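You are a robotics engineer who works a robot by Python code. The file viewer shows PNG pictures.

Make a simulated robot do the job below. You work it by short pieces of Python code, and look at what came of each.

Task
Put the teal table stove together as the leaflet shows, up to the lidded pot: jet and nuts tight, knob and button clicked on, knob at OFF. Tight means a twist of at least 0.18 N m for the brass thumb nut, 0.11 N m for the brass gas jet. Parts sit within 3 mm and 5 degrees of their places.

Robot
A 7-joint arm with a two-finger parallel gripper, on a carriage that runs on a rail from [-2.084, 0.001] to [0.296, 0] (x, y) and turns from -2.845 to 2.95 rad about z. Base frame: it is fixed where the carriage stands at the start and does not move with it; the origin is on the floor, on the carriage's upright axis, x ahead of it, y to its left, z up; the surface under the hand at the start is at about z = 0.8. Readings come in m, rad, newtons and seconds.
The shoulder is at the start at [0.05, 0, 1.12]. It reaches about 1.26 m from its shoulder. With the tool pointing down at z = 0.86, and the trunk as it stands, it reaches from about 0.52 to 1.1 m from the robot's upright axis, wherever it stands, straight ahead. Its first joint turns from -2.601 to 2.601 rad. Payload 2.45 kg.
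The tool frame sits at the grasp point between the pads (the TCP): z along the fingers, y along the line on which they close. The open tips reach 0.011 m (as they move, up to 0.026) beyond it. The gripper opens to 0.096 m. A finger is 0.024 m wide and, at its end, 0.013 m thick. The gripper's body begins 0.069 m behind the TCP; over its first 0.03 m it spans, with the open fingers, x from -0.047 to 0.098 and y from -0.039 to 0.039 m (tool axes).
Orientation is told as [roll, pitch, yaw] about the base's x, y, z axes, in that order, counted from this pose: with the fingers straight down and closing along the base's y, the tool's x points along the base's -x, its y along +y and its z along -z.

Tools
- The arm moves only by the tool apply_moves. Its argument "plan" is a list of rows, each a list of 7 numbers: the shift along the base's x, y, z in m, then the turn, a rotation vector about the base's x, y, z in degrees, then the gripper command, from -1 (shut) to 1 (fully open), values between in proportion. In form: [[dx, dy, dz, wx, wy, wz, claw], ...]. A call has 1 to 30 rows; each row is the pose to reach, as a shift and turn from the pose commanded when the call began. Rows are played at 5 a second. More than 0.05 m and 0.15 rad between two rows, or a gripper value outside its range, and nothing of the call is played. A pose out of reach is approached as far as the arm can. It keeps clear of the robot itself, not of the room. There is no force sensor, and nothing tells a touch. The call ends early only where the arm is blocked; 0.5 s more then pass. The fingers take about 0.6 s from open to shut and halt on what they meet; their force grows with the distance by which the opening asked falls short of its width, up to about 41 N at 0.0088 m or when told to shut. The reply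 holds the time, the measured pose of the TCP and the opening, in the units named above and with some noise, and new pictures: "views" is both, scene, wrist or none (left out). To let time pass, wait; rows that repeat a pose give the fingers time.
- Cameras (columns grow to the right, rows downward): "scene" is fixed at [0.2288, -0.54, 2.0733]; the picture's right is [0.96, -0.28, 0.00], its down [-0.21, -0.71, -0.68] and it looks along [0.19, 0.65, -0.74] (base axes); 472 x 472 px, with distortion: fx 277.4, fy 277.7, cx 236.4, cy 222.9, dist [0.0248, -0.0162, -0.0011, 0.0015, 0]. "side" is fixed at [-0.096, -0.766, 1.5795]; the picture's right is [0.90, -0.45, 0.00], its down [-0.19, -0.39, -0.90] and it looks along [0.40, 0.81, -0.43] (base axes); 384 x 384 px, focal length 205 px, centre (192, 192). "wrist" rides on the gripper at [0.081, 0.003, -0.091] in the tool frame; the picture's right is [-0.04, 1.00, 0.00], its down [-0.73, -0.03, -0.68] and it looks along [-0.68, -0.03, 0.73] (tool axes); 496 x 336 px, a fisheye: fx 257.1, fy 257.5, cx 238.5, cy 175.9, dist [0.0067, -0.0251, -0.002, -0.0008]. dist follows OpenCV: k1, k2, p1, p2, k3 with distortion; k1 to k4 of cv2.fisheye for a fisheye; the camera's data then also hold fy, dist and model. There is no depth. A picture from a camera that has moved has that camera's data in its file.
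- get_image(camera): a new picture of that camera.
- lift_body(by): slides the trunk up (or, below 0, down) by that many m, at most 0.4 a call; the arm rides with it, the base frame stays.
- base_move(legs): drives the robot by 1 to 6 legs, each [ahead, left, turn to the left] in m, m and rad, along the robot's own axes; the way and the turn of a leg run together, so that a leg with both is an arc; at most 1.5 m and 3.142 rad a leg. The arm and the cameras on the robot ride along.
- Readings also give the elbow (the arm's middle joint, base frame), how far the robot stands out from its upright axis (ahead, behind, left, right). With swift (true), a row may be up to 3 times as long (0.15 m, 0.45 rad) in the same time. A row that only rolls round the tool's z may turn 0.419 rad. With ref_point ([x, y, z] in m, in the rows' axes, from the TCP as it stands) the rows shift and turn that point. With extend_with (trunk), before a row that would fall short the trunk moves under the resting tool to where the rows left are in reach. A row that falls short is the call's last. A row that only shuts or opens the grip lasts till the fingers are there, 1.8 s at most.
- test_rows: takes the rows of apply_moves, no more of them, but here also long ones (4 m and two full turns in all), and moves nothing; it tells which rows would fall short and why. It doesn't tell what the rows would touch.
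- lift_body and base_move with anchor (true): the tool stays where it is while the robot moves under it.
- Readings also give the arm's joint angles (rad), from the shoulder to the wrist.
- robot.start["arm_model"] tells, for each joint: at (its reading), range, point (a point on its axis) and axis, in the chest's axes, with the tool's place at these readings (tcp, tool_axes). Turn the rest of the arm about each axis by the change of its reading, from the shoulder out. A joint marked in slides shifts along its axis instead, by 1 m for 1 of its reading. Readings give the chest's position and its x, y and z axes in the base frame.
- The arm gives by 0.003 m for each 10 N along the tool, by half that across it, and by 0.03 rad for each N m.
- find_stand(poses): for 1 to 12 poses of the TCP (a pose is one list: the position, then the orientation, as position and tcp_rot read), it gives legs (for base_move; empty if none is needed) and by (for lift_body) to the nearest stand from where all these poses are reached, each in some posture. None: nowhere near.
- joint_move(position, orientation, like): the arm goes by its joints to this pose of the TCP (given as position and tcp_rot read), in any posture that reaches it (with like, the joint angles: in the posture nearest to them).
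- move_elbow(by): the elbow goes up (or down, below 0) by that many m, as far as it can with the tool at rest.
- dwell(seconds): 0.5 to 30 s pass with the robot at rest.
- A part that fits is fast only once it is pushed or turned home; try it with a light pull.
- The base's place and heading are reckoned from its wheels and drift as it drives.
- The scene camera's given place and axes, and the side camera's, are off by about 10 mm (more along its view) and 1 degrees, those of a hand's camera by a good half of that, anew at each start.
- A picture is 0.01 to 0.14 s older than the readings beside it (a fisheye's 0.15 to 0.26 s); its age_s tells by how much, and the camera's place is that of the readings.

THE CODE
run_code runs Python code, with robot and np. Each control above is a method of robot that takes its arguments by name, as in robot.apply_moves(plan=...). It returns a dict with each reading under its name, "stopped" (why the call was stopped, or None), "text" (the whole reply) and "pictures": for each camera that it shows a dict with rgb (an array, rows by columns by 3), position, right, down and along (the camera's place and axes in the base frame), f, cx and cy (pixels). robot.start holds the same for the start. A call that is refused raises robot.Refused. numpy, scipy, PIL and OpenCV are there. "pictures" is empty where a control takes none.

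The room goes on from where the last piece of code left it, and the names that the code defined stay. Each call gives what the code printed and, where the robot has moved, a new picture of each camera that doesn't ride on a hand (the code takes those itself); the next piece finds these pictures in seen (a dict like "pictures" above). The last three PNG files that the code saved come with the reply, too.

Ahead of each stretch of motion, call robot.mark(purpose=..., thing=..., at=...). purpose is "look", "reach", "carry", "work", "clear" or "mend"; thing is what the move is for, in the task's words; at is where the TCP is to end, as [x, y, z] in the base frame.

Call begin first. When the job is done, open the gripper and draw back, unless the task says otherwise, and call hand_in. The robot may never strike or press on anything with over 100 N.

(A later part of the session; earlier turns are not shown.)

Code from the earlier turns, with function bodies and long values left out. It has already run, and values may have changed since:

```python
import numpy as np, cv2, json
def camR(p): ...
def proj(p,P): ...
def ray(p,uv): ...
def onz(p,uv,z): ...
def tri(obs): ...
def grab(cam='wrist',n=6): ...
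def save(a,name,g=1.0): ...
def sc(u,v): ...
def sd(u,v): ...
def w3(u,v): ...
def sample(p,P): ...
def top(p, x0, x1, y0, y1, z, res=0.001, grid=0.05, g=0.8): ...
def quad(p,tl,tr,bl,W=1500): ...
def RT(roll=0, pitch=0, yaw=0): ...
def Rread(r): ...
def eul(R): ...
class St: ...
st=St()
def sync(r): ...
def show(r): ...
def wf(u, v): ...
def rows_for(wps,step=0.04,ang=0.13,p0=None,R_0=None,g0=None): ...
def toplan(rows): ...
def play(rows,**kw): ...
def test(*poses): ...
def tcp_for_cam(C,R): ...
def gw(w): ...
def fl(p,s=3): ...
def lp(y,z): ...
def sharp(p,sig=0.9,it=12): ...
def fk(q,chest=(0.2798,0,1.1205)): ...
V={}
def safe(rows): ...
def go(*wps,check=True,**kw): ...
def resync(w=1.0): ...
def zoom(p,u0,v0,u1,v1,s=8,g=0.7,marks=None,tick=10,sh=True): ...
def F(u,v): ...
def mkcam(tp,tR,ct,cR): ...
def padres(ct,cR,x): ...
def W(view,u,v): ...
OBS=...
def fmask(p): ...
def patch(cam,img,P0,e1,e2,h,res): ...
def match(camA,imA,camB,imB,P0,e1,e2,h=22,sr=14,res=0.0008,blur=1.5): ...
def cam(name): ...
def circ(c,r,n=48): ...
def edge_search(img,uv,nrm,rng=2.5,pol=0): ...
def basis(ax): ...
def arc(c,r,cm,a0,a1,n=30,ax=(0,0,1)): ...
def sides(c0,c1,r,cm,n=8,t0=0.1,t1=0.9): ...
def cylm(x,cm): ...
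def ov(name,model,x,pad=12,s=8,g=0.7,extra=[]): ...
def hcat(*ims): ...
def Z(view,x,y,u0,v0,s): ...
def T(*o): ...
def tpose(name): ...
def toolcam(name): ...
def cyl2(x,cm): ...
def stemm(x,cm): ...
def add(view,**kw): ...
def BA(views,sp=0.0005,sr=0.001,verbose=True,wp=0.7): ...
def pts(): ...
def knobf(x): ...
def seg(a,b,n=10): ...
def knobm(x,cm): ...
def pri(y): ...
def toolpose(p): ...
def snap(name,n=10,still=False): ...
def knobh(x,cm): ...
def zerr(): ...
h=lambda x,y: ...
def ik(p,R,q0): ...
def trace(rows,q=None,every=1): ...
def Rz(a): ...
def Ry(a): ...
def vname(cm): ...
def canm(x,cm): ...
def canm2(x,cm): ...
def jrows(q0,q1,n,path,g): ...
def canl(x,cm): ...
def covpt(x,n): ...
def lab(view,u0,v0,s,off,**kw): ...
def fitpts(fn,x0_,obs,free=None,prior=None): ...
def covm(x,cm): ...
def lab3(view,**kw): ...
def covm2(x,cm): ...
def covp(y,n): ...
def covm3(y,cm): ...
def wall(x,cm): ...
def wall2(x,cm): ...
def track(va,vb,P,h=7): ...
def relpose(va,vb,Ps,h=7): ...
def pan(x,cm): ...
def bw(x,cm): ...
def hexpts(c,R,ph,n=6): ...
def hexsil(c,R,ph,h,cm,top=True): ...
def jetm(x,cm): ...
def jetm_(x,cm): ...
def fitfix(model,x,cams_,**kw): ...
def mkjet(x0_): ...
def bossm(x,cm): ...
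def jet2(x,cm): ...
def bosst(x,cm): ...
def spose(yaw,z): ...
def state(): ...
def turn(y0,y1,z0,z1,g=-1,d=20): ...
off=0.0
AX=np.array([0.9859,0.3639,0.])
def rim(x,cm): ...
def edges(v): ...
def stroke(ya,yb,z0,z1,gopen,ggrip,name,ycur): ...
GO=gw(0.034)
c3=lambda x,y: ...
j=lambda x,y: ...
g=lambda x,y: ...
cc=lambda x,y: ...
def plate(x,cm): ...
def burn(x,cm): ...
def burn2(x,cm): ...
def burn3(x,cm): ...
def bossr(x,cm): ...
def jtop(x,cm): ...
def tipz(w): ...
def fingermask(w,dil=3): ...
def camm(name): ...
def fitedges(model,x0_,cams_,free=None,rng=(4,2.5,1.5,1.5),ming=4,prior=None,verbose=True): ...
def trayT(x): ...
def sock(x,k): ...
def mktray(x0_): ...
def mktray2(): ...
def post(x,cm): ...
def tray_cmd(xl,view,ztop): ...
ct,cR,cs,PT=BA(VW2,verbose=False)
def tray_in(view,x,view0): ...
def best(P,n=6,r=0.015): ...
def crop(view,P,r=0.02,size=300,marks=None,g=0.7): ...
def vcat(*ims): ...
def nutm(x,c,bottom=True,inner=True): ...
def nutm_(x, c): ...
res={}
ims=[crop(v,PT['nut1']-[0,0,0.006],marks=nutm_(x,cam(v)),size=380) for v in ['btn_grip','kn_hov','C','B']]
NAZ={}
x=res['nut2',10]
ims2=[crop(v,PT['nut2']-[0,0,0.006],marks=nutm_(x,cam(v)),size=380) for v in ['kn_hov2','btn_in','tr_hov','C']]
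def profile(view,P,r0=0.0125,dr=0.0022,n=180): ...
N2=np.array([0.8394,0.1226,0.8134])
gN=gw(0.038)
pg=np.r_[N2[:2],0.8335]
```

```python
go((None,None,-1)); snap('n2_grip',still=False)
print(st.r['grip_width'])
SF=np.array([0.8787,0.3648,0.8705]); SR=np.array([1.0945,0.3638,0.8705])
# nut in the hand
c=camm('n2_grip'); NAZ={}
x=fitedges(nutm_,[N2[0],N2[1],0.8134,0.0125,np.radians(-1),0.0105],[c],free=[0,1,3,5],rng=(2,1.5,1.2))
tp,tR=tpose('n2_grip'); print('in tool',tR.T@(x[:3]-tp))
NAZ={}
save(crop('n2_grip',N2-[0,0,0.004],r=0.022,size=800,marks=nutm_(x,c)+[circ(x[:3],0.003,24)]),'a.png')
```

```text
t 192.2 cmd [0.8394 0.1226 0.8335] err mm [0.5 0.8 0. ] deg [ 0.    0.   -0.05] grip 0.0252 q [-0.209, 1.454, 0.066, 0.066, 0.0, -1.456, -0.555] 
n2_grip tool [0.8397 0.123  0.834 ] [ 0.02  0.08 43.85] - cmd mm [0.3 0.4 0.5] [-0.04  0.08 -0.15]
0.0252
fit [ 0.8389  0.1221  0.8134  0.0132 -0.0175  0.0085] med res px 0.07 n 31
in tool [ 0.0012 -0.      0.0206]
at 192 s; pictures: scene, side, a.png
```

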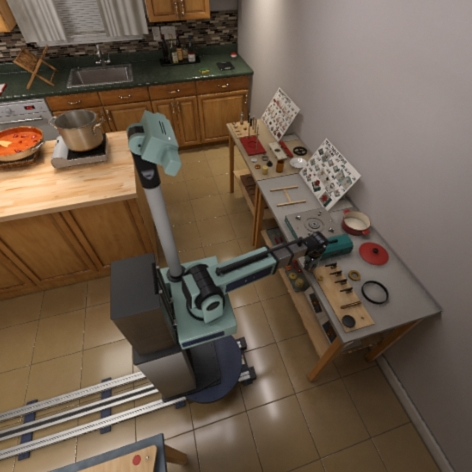

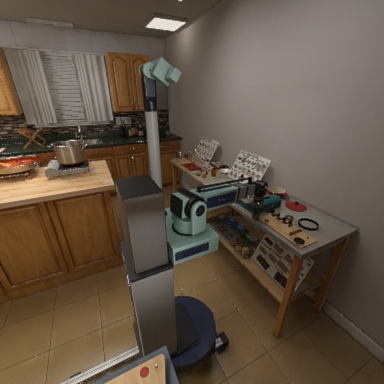

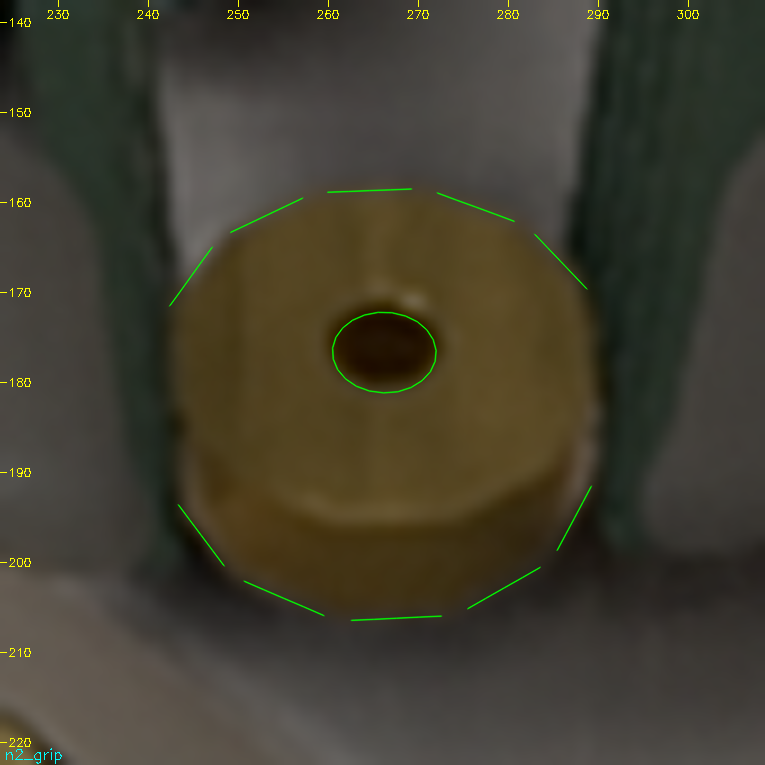

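```python
Ph=onz(*F('n2_grip',266.3,175.9),0.8134) if False else None
cc=cam('n2_grip'); uvh=np.array([495,335])-np.array([266.3,175.9])
off=0.0008; AX=np.r_[SF[:2],0]+[0,-0.0005,0]
ph,Rh=spose(195,0.9105)
robot.mark(purpose='carry',thing='brass thumb nut',at=list(map(float,ph)))
go(([0.8385,0.1226,0.855],RT(0,0,46),-1,0.02),([0.835,0.135,0.905],RT(0,0,66),-1),([0.838,0.19,0.93],RT(0,0,92),-1),([0.858,0.30,0.935],RT(0,0,145),-1),([0.877,0.358,0.928],RT(0,0,182),-1),(ph,Rh,-1,0.008),ang=0.145)
snap('n2_hov',still=True); state()
save(fl(sharp(V['n2_hov'])),'a.png',0.7)
c=cam('n2_hov')
save(crop('n2_hov',[SF[0],SF[1],0.875],r=0.028,size=900,marks=[circ(SF,0.0025,20),circ(np.r_[SF[:2],0.856],0.0025,20),circ(np.r_[SF[:2],0.856],0.0036,20)]),'b.png')
```

```text
t 197.5 cmd [0.8779 0.3641 0.9105] err mm [ 0.9  0.1 -1.3] deg [ 0.21 -0.12 -0.13] grip 0.0252 q [-0.534, 1.58, 0.126, 0.126, 0.003, -1.574, -2.866] 
n2_hov tool [0.8786 0.3646 0.9094] [  -0.24    0.24 -165.15] - cmd mm [ 0.6  0.5 -1.1] [ 0.29 -0.17 -0.15]
   z 0.9098  dxyz [ 0.8 -0.2 -0.7] lag deg [ 0.29 -0.18 -0.17] q7 -2.866
at 198 s; pictures: scene, side, a.png, b.png
```

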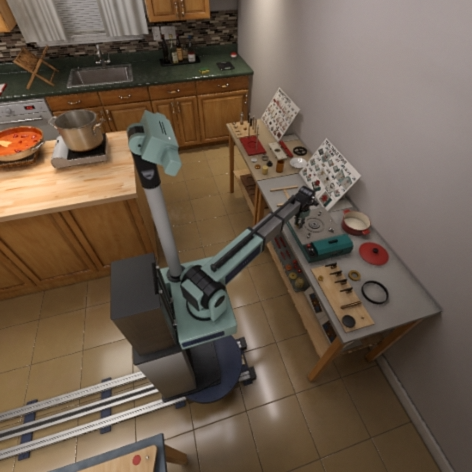

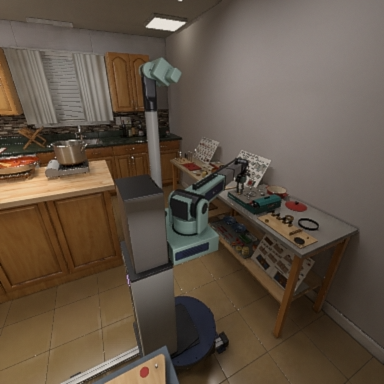

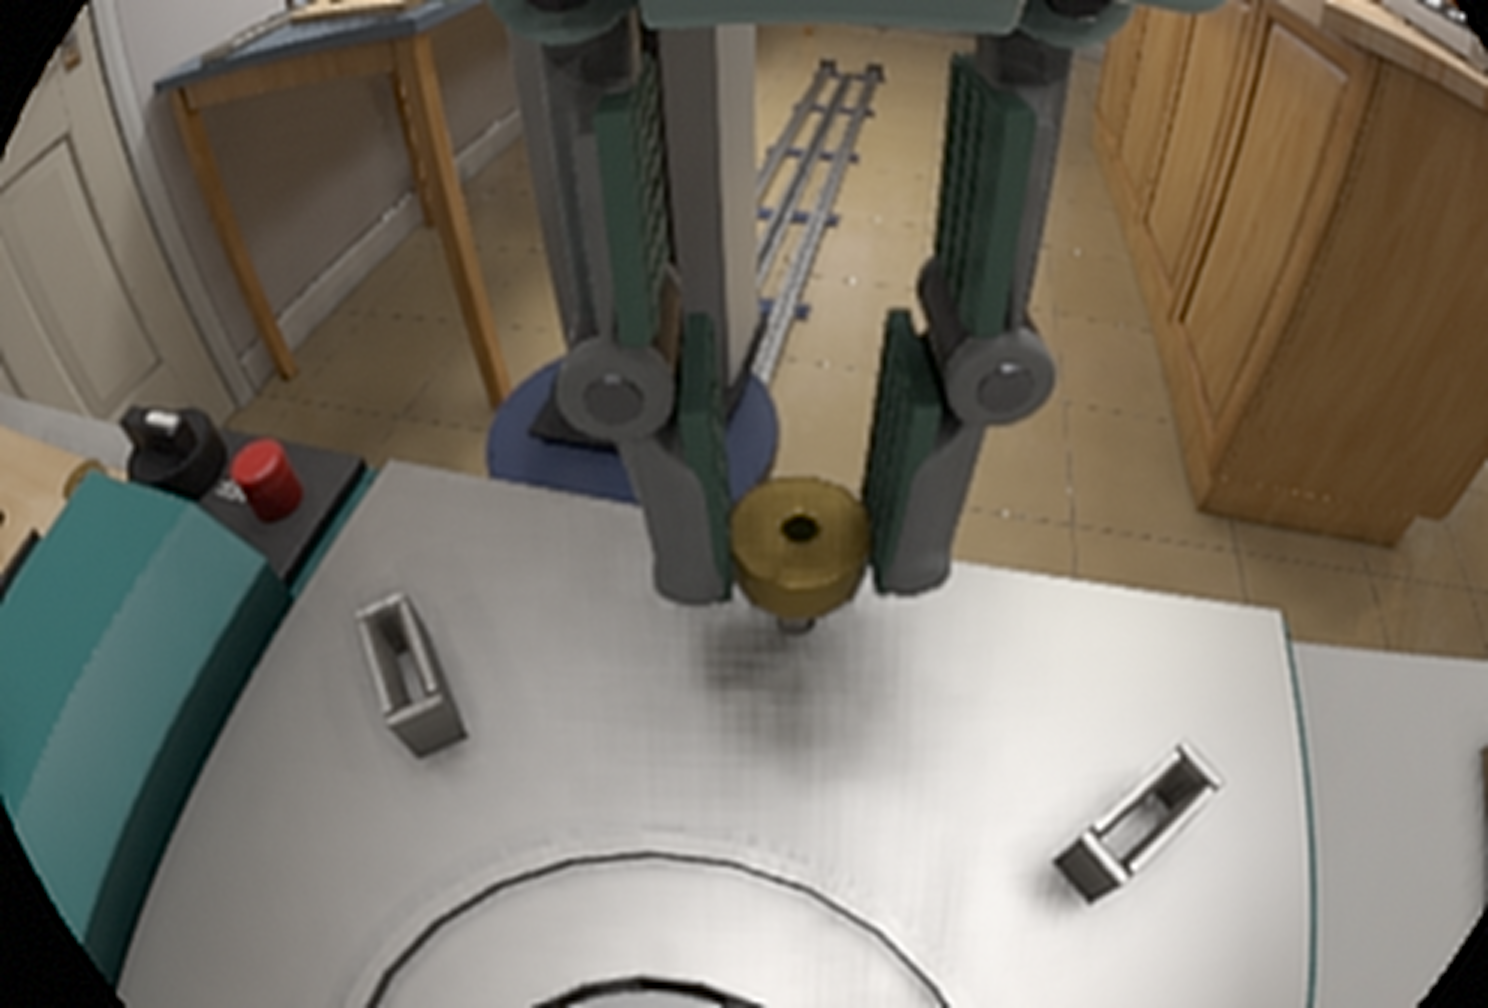

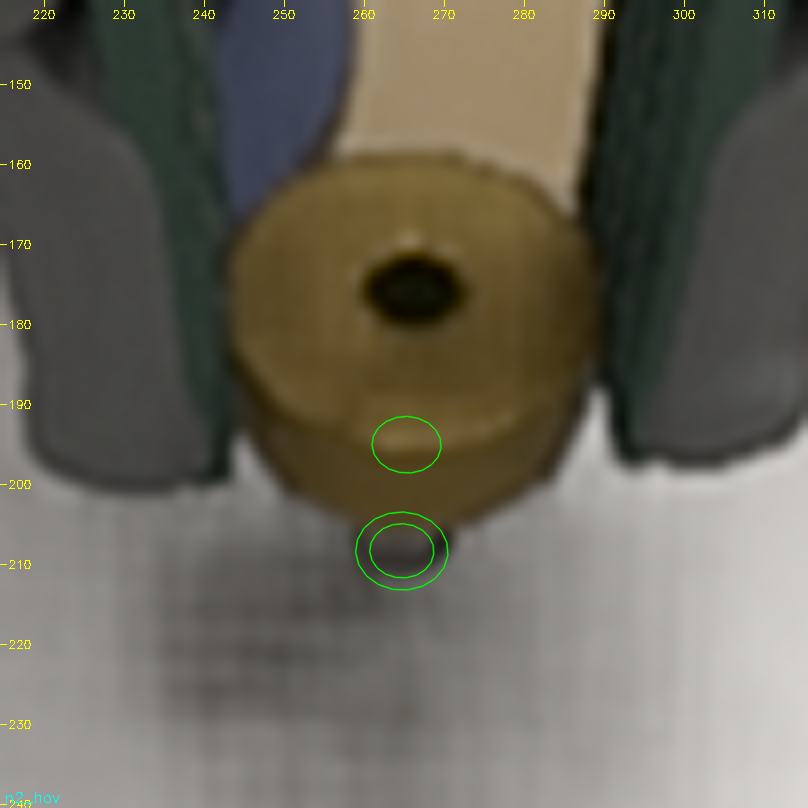

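```python
c=cam('n2_hov'); tp,tR=tpose('n2_hov')
# nut hole in tool frame
d=ray(c,np.array(F(266.3,175.8),float)); o=c['position']; ot=tR.T@(o-tp); dt=tR.T@d; hT=ot+dt*(0.0204-ot[2])/dt[2]; print('hole in tool',hT)
nb=tp+tR@(hT+[0,0,0.0134]); print('nut bottom',nb,'stud',SF)
im=zoom(c,252,198,278,218,30,1.0,tick=5).astype(float); im=np.clip((im-20)*1.8,0,255)
c2=cam('tr_done')
im2=crop('tr_done',[SF[0],SF[1],0.863],r=0.008,size=600,marks=[circ(SF,0.0025,20),circ(np.r_[SF[:2],0.856],0.0025,20),circ(np.r_[SF[:2],0.856],0.0036,20)])
im3=crop('n2_pre',[SF[0],SF[1],0.863],r=0.018,size=600,marks=[circ(SF,0.0025,20),circ(np.r_[SF[:2],0.856],0.0025,20),circ(np.r_[SF[:2],0.856],0.0036,20)])
save(hcat(im.astype(np.uint8),im2,im3),'a.png')
print(OBS['frontstud'])
```

```text
hole in tool [ 0.0008 -0.0001  0.0204]
nut bottom [0.8794 0.3651 0.8756] stud [0.8787 0.3648 0.8705]
[('btn_in', (436.6666666666667, 151.33333333333334)), ('btn_hov', (433.3333333333333, 144.66666666666666)), ('B', (477.6666666666667, 83.33333333333334)), ('kn_hov2', (240.0, 259.6666666666667)), ('jet_hov', (208.33333333333331, 273.0))]
at 198 s; pictures: a.png
```

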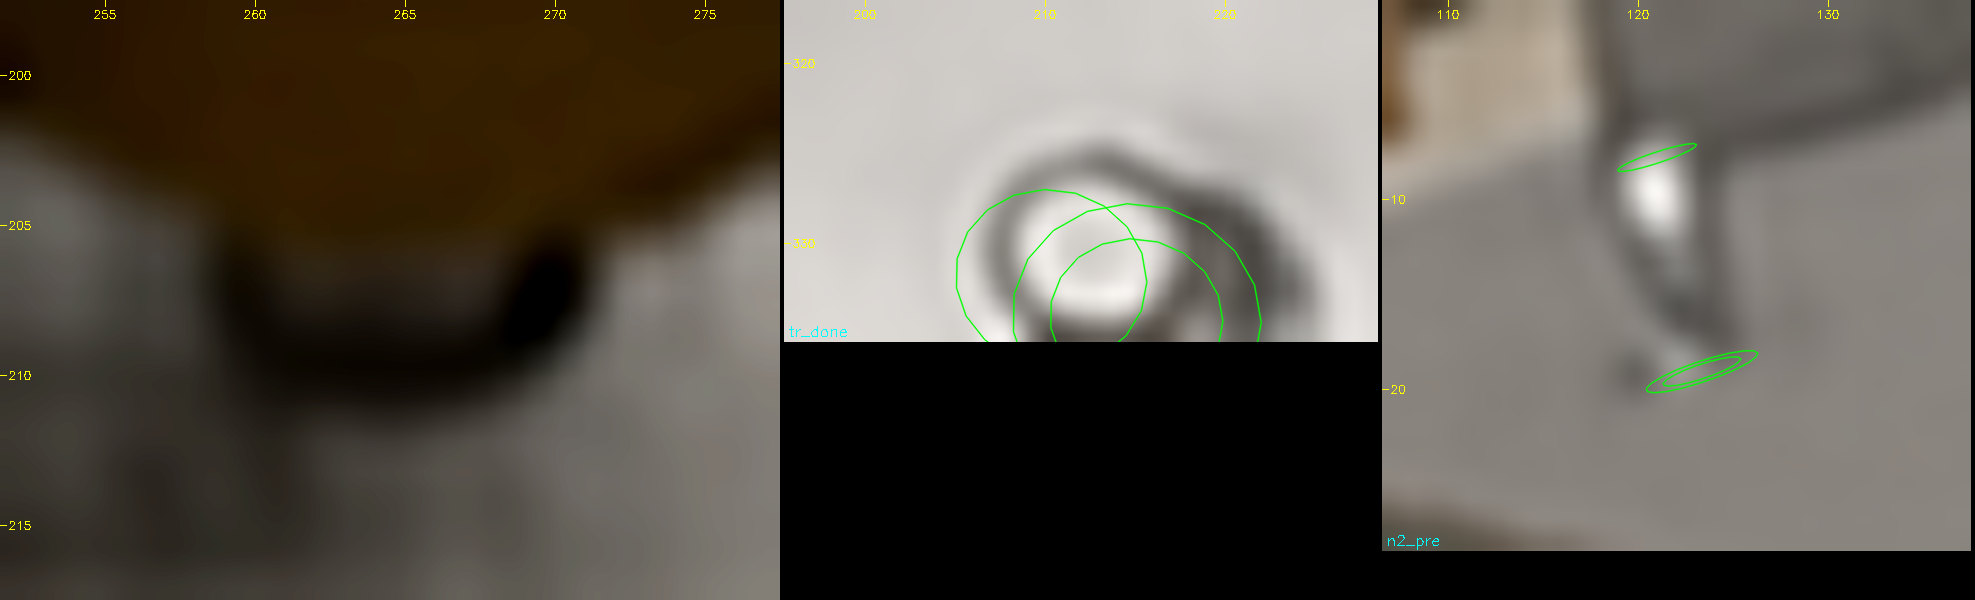

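```python
AX=AX+[-0.0007,-0.0006,0]
go((*spose(195,0.9075),-1,0.003),(*spose(195,0.9025),-1,0.0025)); snap('n2_in',still=True); state()
c=cam('n2_in')
save(hcat(zoom(cam('n2_hov'),225,145,310,225,8),zoom(c,225,145,310,225,8)),'a.png')
```

```text
t 199.2 cmd [0.8772 0.3635 0.9025] err mm [-0.2  0.9 -0.9] deg [ 0.21 -0.12 -0.13] grip 0.0252 q [-0.534, 1.569, 0.126, 0.126, 0.003, -1.564, -2.866] 
n2_in tool [0.8778 0.3644 0.9021] [  -0.19    0.22 -165.16] - cmd mm [ 0.6  0.9 -0.4] [ 0.24 -0.16 -0.15]
   z 0.9021  dxyz [ 0.7  0.5 -0.4] lag deg [ 0.27 -0.15 -0.17] q7 -2.866
at 200 s; pictures: scene, side, a.png
```

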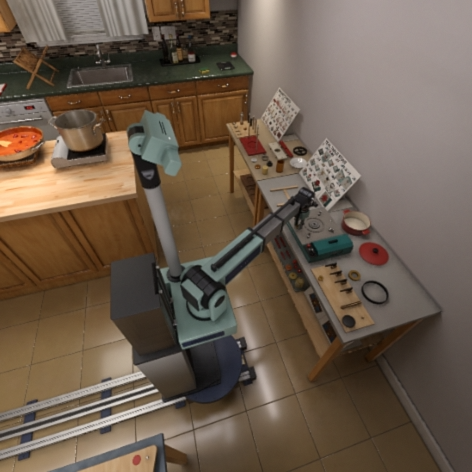

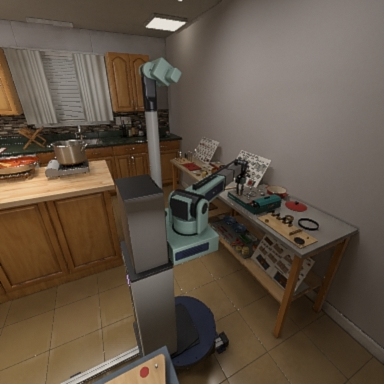

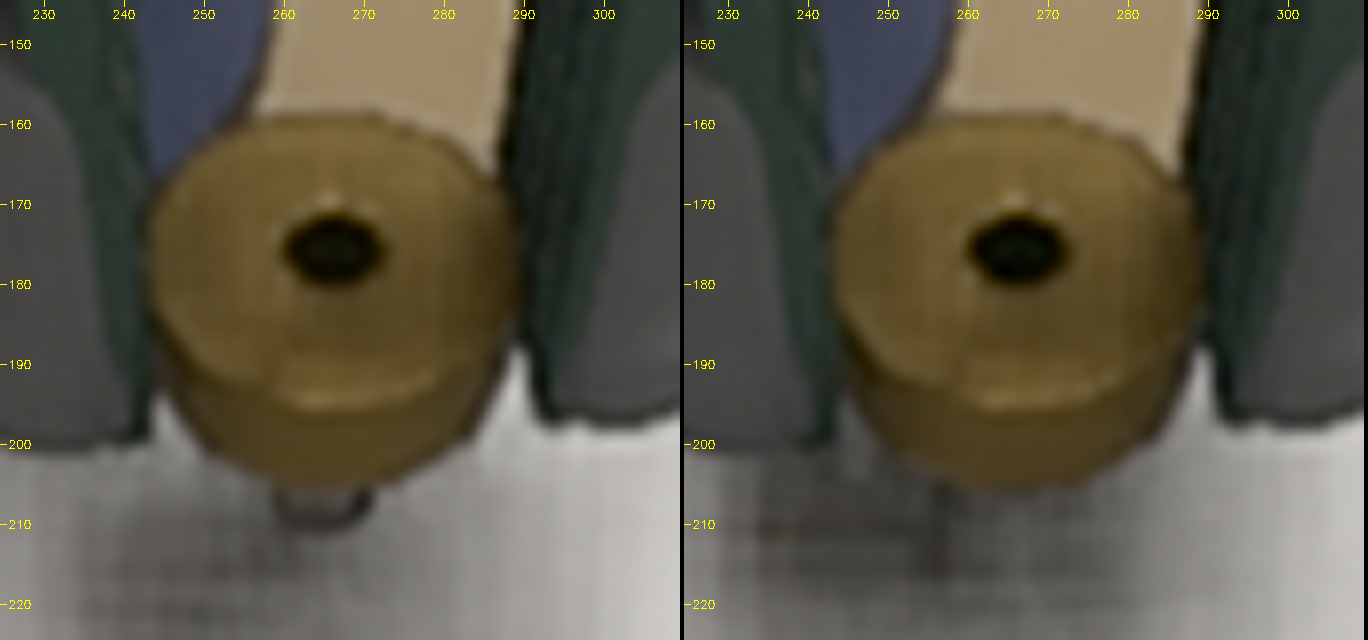

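```python
go((*spose(195,0.8955),-1,0.0025)); st.r=robot.dwell(seconds=0.5); snap('n2_in2'); state()
save(hcat(zoom(cam('n2_in'),225,145,310,225,8),zoom(cam('n2_in2'),225,145,310,225,8)),'a.png')
```

```text
t 200.6 cmd [0.8772 0.3635 0.8955] err mm [-0.2  0.7  0.4] deg [ 0.21 -0.12 -0.13] grip 0.025 q [-0.534, 1.56, 0.126, 0.126, 0.002, -1.555, -2.866] 
n2_in2 tool [0.8777 0.3643 0.896 ] [  -0.19    0.28 -165.13] - cmd mm [0.4 0.9 0.5] [ 0.25 -0.22 -0.13]
   z 0.8960  dxyz [0.7 0.3 0.5] lag deg [ 0.24 -0.21 -0.18] q7 -2.866
at 201 s; pictures: scene, side, a.png
```

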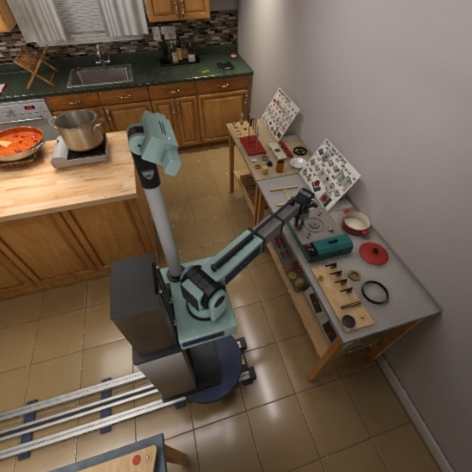

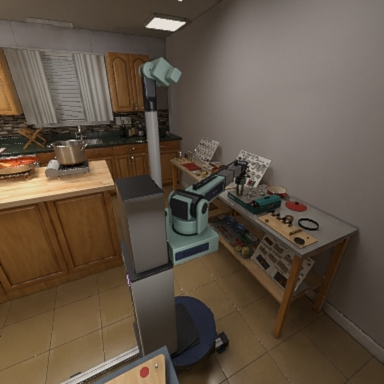

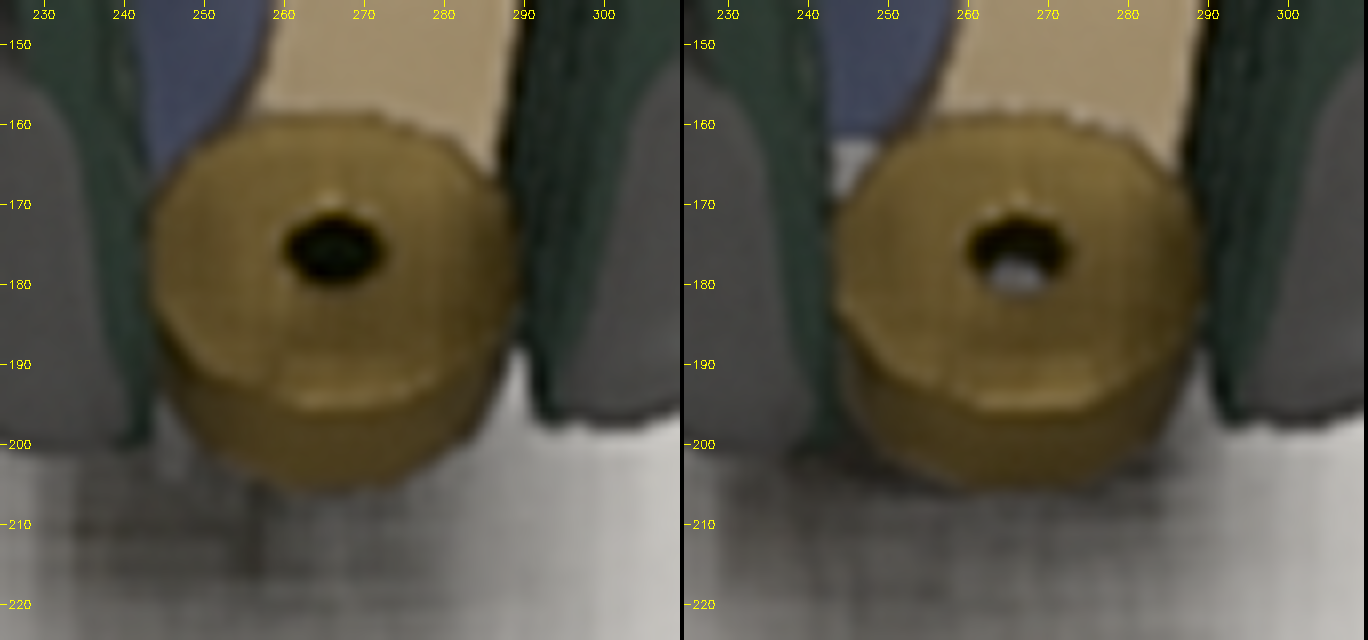

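```python
robot.mark(purpose='work',thing='brass thumb nut',at=[float(AX[0]),float(AX[1]),0.892])
rows=[(*spose(195,0.8937),-1)]+turn(195,-135,0.8937,0.8929,-1,d=23.7)
safe(rows); play(rows); snap('n2_t1',still=True); state()
save(hcat(zoom(cam('n2_in2'),225,145,310,225,8),zoom(cam('n2_t1'),225,145,310,225,8)),'a.png')
save(fl(sharp(V['n2_t1'])),'b.png',0.7)
```

```text
Traceback (most recent call last):
  File "code110", line 3, in <module>
    safe(rows); play(rows); snap('n2_t1',still=True); state()
    ~~~~^^^^^^
  File "code9", line 21, in safe
    if 'every row is in reach' not in t: raise RuntimeError(t)
                                         ^^^^^^^^^^^^^^^^^^^^^
RuntimeError: would fall short: row 9, 10, 11, 12, 13, 14, 15 (row 9: joint 7 at its end (1 is at the shoulder); short by 0.001 m and 2.845 rad; another posture of the arm reaches the last pose; with extend_with the robot looks for a place from which the rows are in reach)
at 201 s; pictures: scene, side
```

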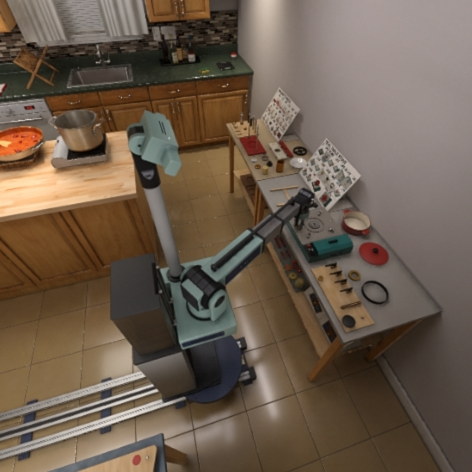

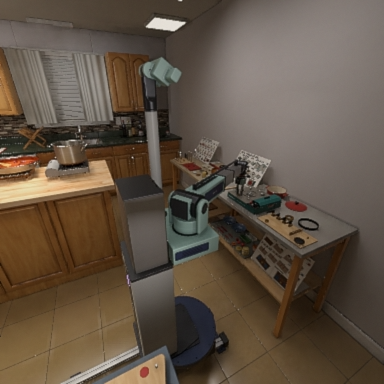

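```python
pl=toplan(rows); print(np.round(np.array(pl)[:,3:6],1).tolist())
print([(round(eul(l[1])[2]),l[3]['joint angles'][6]) for l in st.log][-45:-18])
pl2=np.array(pl); pl2[:,5]=np.where(pl2[:,5]>1,pl2[:,5]-360,pl2[:,5])
print(robot.test_rows(plan=pl2.tolist())['text'])
```

```text
[[0.0, 0.0, 0.0], [0.0, 0.0, -23.6], [0.0, 0.0, -47.1], [0.0, 0.0, -70.7], [-0.0, -0.0, -94.3], [-0.0, -0.0, -117.9], [-0.0, -0.0, -141.4], [-0.0, -0.0, -165.0], [0.0, 0.0, 171.4], [0.0, 0.0, 147.9], [0.0, 0.0, 124.3], [0.0, 0.0, 100.7], [0.0, 0.0, 77.1], [0.0, 0.0, 53.6], [0.0, 0.0, 30.0]]
[(-167, -2.899), (129, -1.785), (-10, 0.637), (-142, 2.943), (-142, 2.946), (-172, -2.813), (-142, 2.944), (-172, -2.815), (-142, 2.946), (-172, -2.813), (-142, 2.946), (173, -2.552), (-142, 2.948), (173, -2.553), (-142, 2.948), (-48, 1.304), (-48, 1.304), (-60, 1.503), (-56, 1.449), (0, -0.178), (0, -0.183), (0, 0.344), (0, 0.34), (0, 0.342), (0, 0.34), (0, -0.302), (0, -0.304)]
every row is in reach
at 201 s; pictures: scene, side
```

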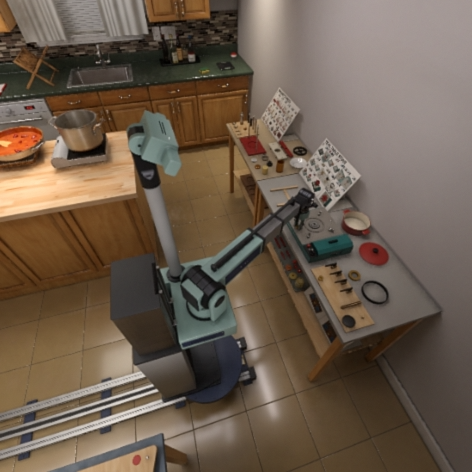

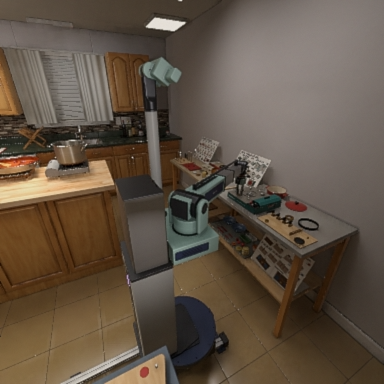

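```python
play(rows); snap('n2_t1',still=True); state()
save(hcat(zoom(cam('n2_in2'),225,145,310,225,8),zoom(cam('n2_t1'),225,145,310,225,8)),'a.png')
save(fl(sharp(V['n2_t1'])),'b.png',0.7)
```

```text
t 204.6 cmd [0.8774 0.3631 0.8929] err mm [-0.2  0.1  1.9] deg [0.08 0.16 0.58] grip 0.0248 q [-0.534, 1.559, 0.126, 0.126, 0.003, -1.56, 2.883] 
n2_t1 tool [0.8778 0.3632 0.8954] [  -0.26   -0.02 -134.79] - cmd mm [0.4 0.1 2.5] [0.17 0.2  0.21]
   z 0.8951  dxyz [ 0.3 -0.8  2.2] lag deg [0.15 0.15 0.18] q7 2.885
at 205 s; pictures: scene, side, a.png, b.png
```

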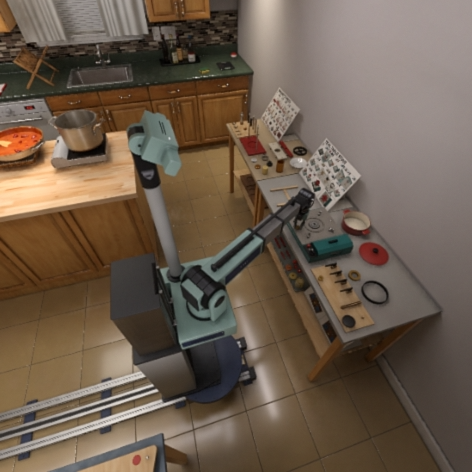

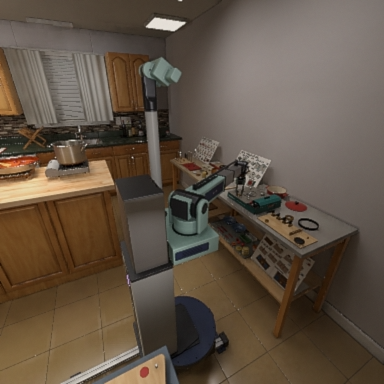

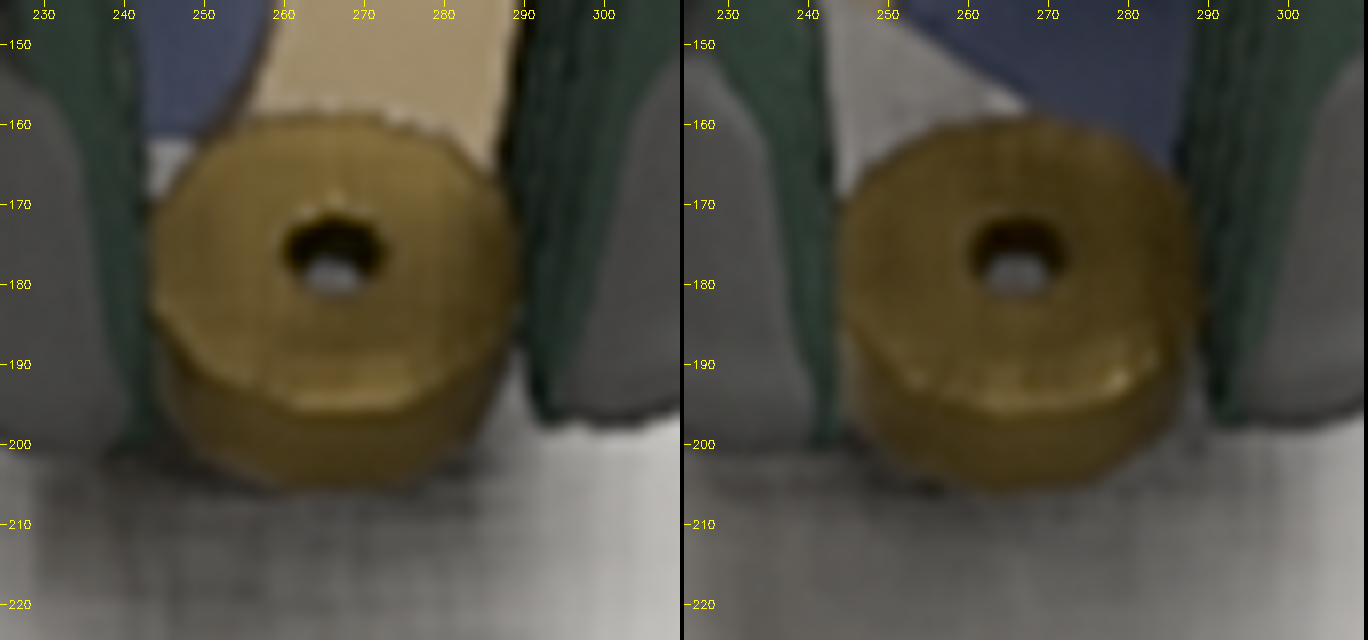

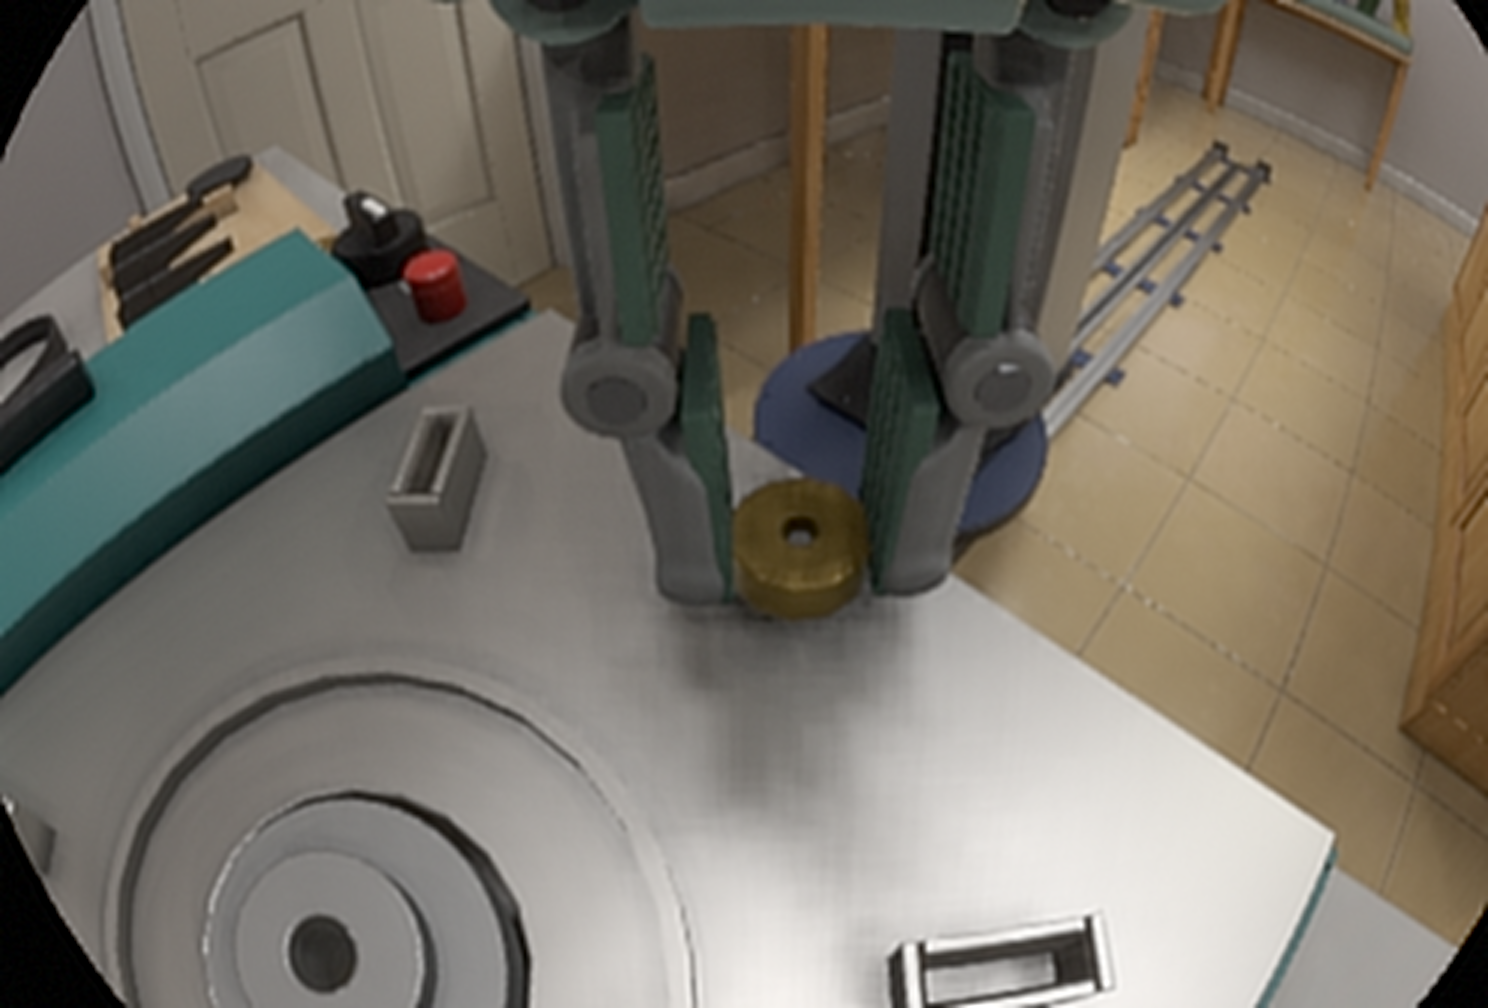

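```python
off=0.0; GO=gw(0.034); GL=gw(0.0228)
def nuttop(view,AXs):
    """nut top height from its outline, with the axis known"""
    global NAZ
    c=camm(view); NAZ={}
    tp,tR=tpose(view); yaw=eul(tR)[2]
    x=fitedges(nutm_,[AXs[0],AXs[1],nuttop.z,0.0132,np.radians(yaw+15),0.0085],[c],free=[0,1,2],rng=(3,2,1.2),verbose=False,prior=lambda y:np.r_[((y[:2]-tp[:2])@tR[:2,0]-(np.array(AXs[:2])-tp[:2])@tR[:2,0])/0.00005])
    nuttop.z=x[2]; print('nut top %.4f'%x[2]); return x
nuttop.z=0.875
NAX=np.array([0.8784,0.3642])
nuttop('n2_in2',NAX); nuttop('n2_t1',NAX)
def stroke2(ya,yb,z0,z1,gopen,ggrip,name,ycur,zc):
    play([(*spose(ycur,zc),gopen)]+turn(ycur,ya,zc,z0,gopen,d=23.7))
    play([(*spose(ya,z0),ggrip)]+turn(ya,yb,z0,z1,ggrip,d=23.7)); snap(name,still=True); return state()
print(st.p,spose(-135,st.p[2])[0])
p0=st.p.copy()
play([(p0,st.R,GO)]+turn(-135,195,0.8929,0.892,GO,d=23.7))
play([(*spose(195,0.892),GL)]+turn(195,-135,0.892,0.8912,GL,d=23.7)); snap('n2_t2',still=True); state(); nuttop('n2_t2',NAX)
save(hcat(zoom(cam('n2_t1'),225,145,310,225,8),zoom(cam('n2_t2'),225,145,310,225,8)),'a.png')
```

```text
nut top 0.8749
nut top 0.8744
[0.8774 0.3631 0.8929] [0.878  0.3637 0.8929]
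t 209.0 cmd [0.878  0.3637 0.892 ] err mm [-1.4  0.8 -0.4] deg [-0.14  0.08 -0.01] grip 0.0342 q [-0.534, 1.555, 0.127, 0.127, 0.002, -1.557, -2.866] 
t 213.2 cmd [0.878  0.3637 0.8912] err mm [-0.7  0.7  0.5] deg [ 0.16 -0.16 -0.28] grip 0.0241 q [-0.534, 1.553, 0.127, 0.127, 0.002, -1.55, 2.896] 
n2_t2 tool [0.8781 0.3645 0.8911] [  -0.07    0.21 -135.35] - cmd mm [ 0.1  0.8 -0.1] [ 0.19 -0.1  -0.35]
   z 0.8913  dxyz [-0.1 -0.   0.1] lag deg [ 0.17 -0.1  -0.36] q7 2.897
nut top 0.8742
at 214 s; pictures: scene, side, a.png
```

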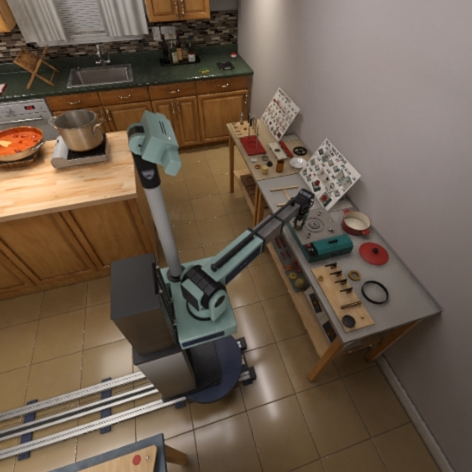

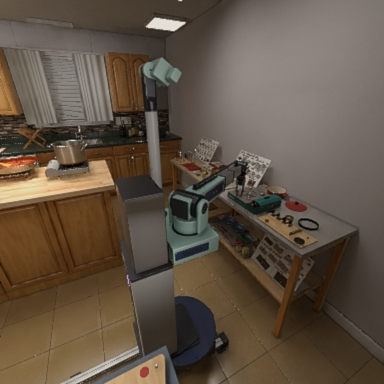

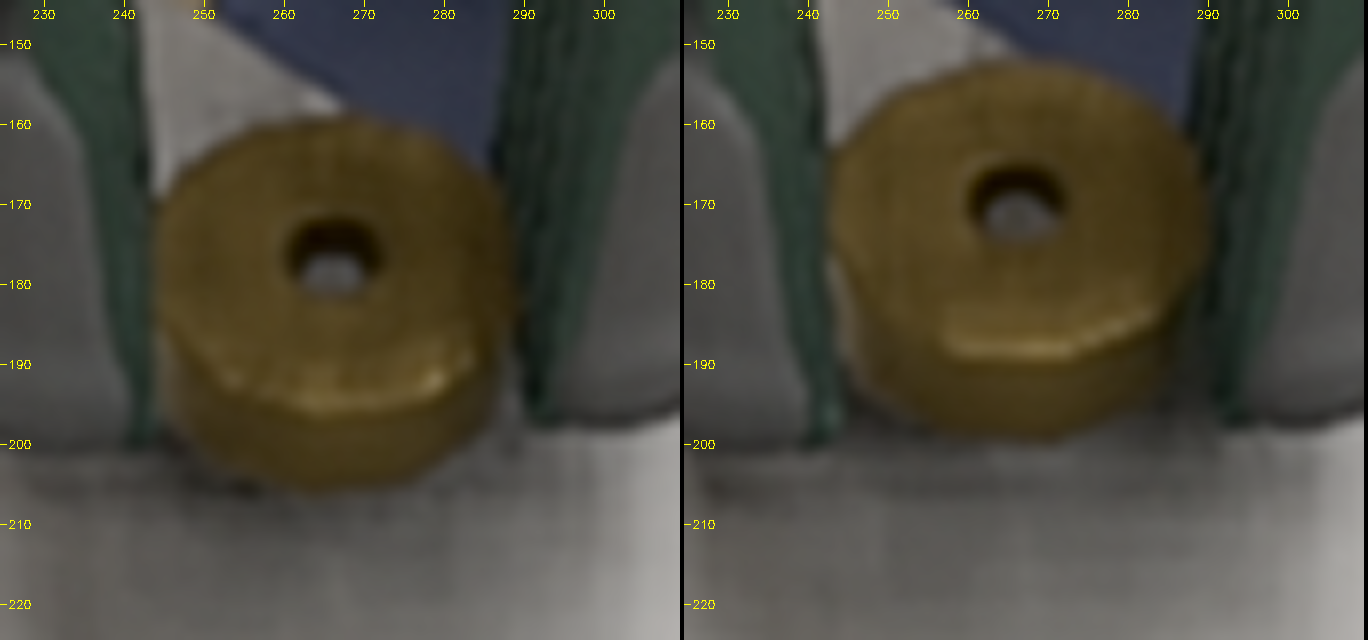

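```python
stroke2(195,-135,0.8912,0.8903,GO,GL,'n2_t3',-135,0.8912); nuttop('n2_t3',NAX)
stroke2(195,-135,0.8903,0.8894,GO,GL,'n2_t4',-135,0.8903); nuttop('n2_t4',NAX)
save(hcat(*[zoom(cam(v),238,145,296,210,8) for v in ['n2_t2','n2_t3','n2_t4']]),'a.png')
```

```text
t 217.5 cmd [0.878  0.3637 0.8912] err mm [-1.1 -0.1 -0.1] deg [ 0.06  0.01 -0.13] grip 0.0338 q [-0.536, 1.553, 0.126, 0.126, 0.0, -1.553, -2.866] 
t 221.4 cmd [0.878  0.3637 0.8903] err mm [0.2 1.9 0.7] deg [ 0.   0.  -0.1] grip 0.0242 q [-0.534, 1.553, 0.127, 0.127, 0.002, -1.553, 2.892] 
n2_t3 tool [0.879  0.365  0.8908] [  -0.21    0.18 -135.26] - cmd mm [1.  1.3 0.5] [ 0.28  0.02 -0.26]
   z 0.8910  dxyz [1.3 0.5 0.7] lag deg [ 0.27  0.06 -0.28] q7 2.894
nut top 0.8717
t 225.7 cmd [0.878  0.3637 0.8903] err mm [ 0.   0.9 -1.4] deg [-0.06 -0.01  0.05] grip 0.0339 q [-0.534, 1.552, 0.127, 0.127, -0.002, -1.553, -2.868] 
t 229.8 cmd [0.878  0.3637 0.8894] err mm [-0.3  1.2  1.8] deg [ 0.36 -0.28  0.13] grip 0.0239 q [-0.534, 1.552, 0.126, 0.126, 0.003, -1.545, 2.89] 
n2_t4 tool [0.8788 0.3649 0.8905] [  -0.05    0.42 -135.04] - cmd mm [0.8 1.2 1.1] [ 0.34 -0.26 -0.04]
   z 0.8907  dxyz [0.4 0.6 1.3] lag deg [ 0.36 -0.27 -0.07] q7 2.892
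nut top 0.8718
at 230 s; pictures: scene, side, a.png
```

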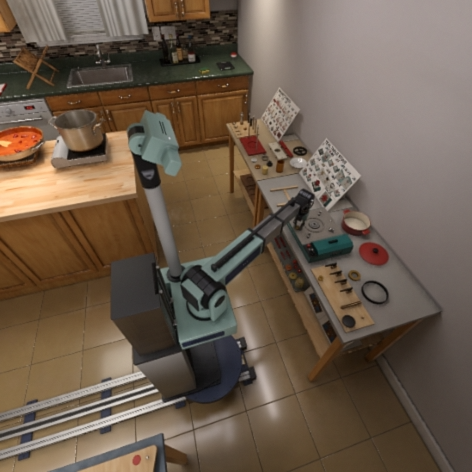

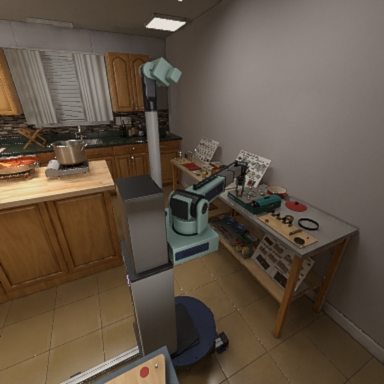

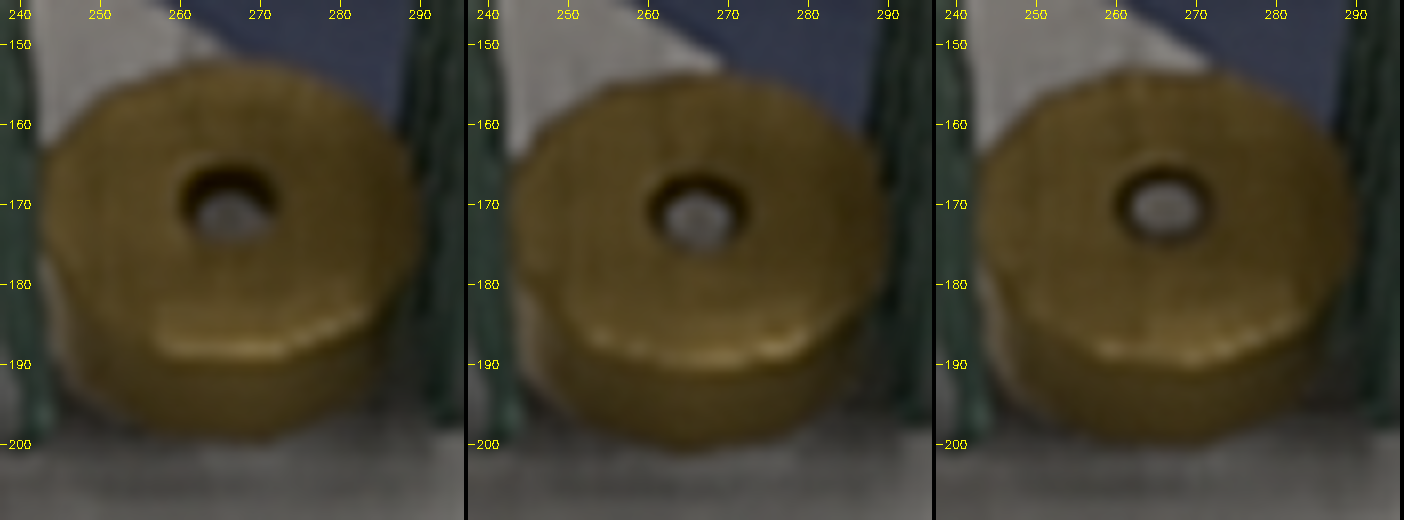

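```python
def stroke3(ya,yb,z0,z1,name,ycur,zc,parts=3,thr=0.42,gg=None):
    gg=GL if gg is None else gg
    play([(*spose(ycur,zc),GO)]+turn(ycur,ya,zc,z0,GO,d=23.7))
    ys=np.linspace(ya,yb,parts+1); zs=np.linspace(z0,z1,parts+1)
    for i in range(parts):
        play(([(*spose(ya,z0),gg)] if i==0 else [])+turn(ys[i],ys[i+1],zs[i],zs[i+1],gg,d=23.7)); pm,e=state(); snap(name+'_%d'%i,n=4)
        if e[2]>thr: break
    return ys[i+1],zs[i+1],e[2],i
yc,zc,lg,i=stroke3(195,-135,0.8897,0.889,'n2_t5',-135,0.8894)
print(yc,zc,lg)
save(hcat(*[zoom(cam(v),238,145,296,210,6) for v in ['n2_t4']+['n2_t5_%d'%j for j in range(i+1)]]),'a.png')
```

```text
t 234.2 cmd [0.878  0.3637 0.8897] err mm [-0.8  1.2  1.3] deg [0.17 0.04 0.1 ] grip 0.0339 q [-0.534, 1.552, 0.127, 0.127, 0.002, -1.552, -2.869] 
t 236.2 cmd [0.878  0.3637 0.8895] err mm [-0.9  1.7 -0.5] deg [0.   0.06 0.08] grip 0.0255 q [-0.534, 1.552, 0.126, 0.126, 0.0, -1.55, -0.949] 
   z 0.8898  dxyz [-0.2  0.2  0.4] lag deg [ 0.04 -0.05  0.01] q7 -0.949
n2_t5_0 tool [0.878  0.3642 0.8893] [ 0.01 -0.02 85.06] - cmd mm [ 0.   0.5 -0.1] [0.02 0.01 0.06]
t 237.9 cmd [0.878  0.3637 0.8892] err mm [-1.   2.1 -0.4] deg [-0.05  0.02  0.02] grip 0.0261 q [-0.536, 1.55, 0.126, 0.126, -0.002, -1.552, 0.97] 
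   z 0.8889  dxyz [-0.9  0.5 -0.3] lag deg [-0.12  0.03  0.09] q7 0.97
n2_t5_1 tool [0.8773 0.3649 0.8886] [ -0.1   -0.02 -24.89] - cmd mm [-0.7  1.2 -0.6] [-0.1   0.03  0.11]
t 239.5 cmd [0.878  0.3637 0.889 ] err mm [-1.3  1.4 -0.2] deg [-0.    0.24  0.24] grip 0.0252 q [-0.534, 1.55, 0.127, 0.127, 0.002, -1.555, 2.889] 
   z 0.8889  dxyz [-0.3  0.3 -0.1] lag deg [-0.03  0.28  0.12] q7 2.889
n2_t5_2 tool [0.878  0.3645 0.8886] [  -0.16   -0.22 -134.85] - cmd mm [-0.   0.8 -0.4] [-0.04  0.27  0.15]
-135.0 0.889 0.12141273906147054
at 240 s; pictures: scene, side, a.png
```

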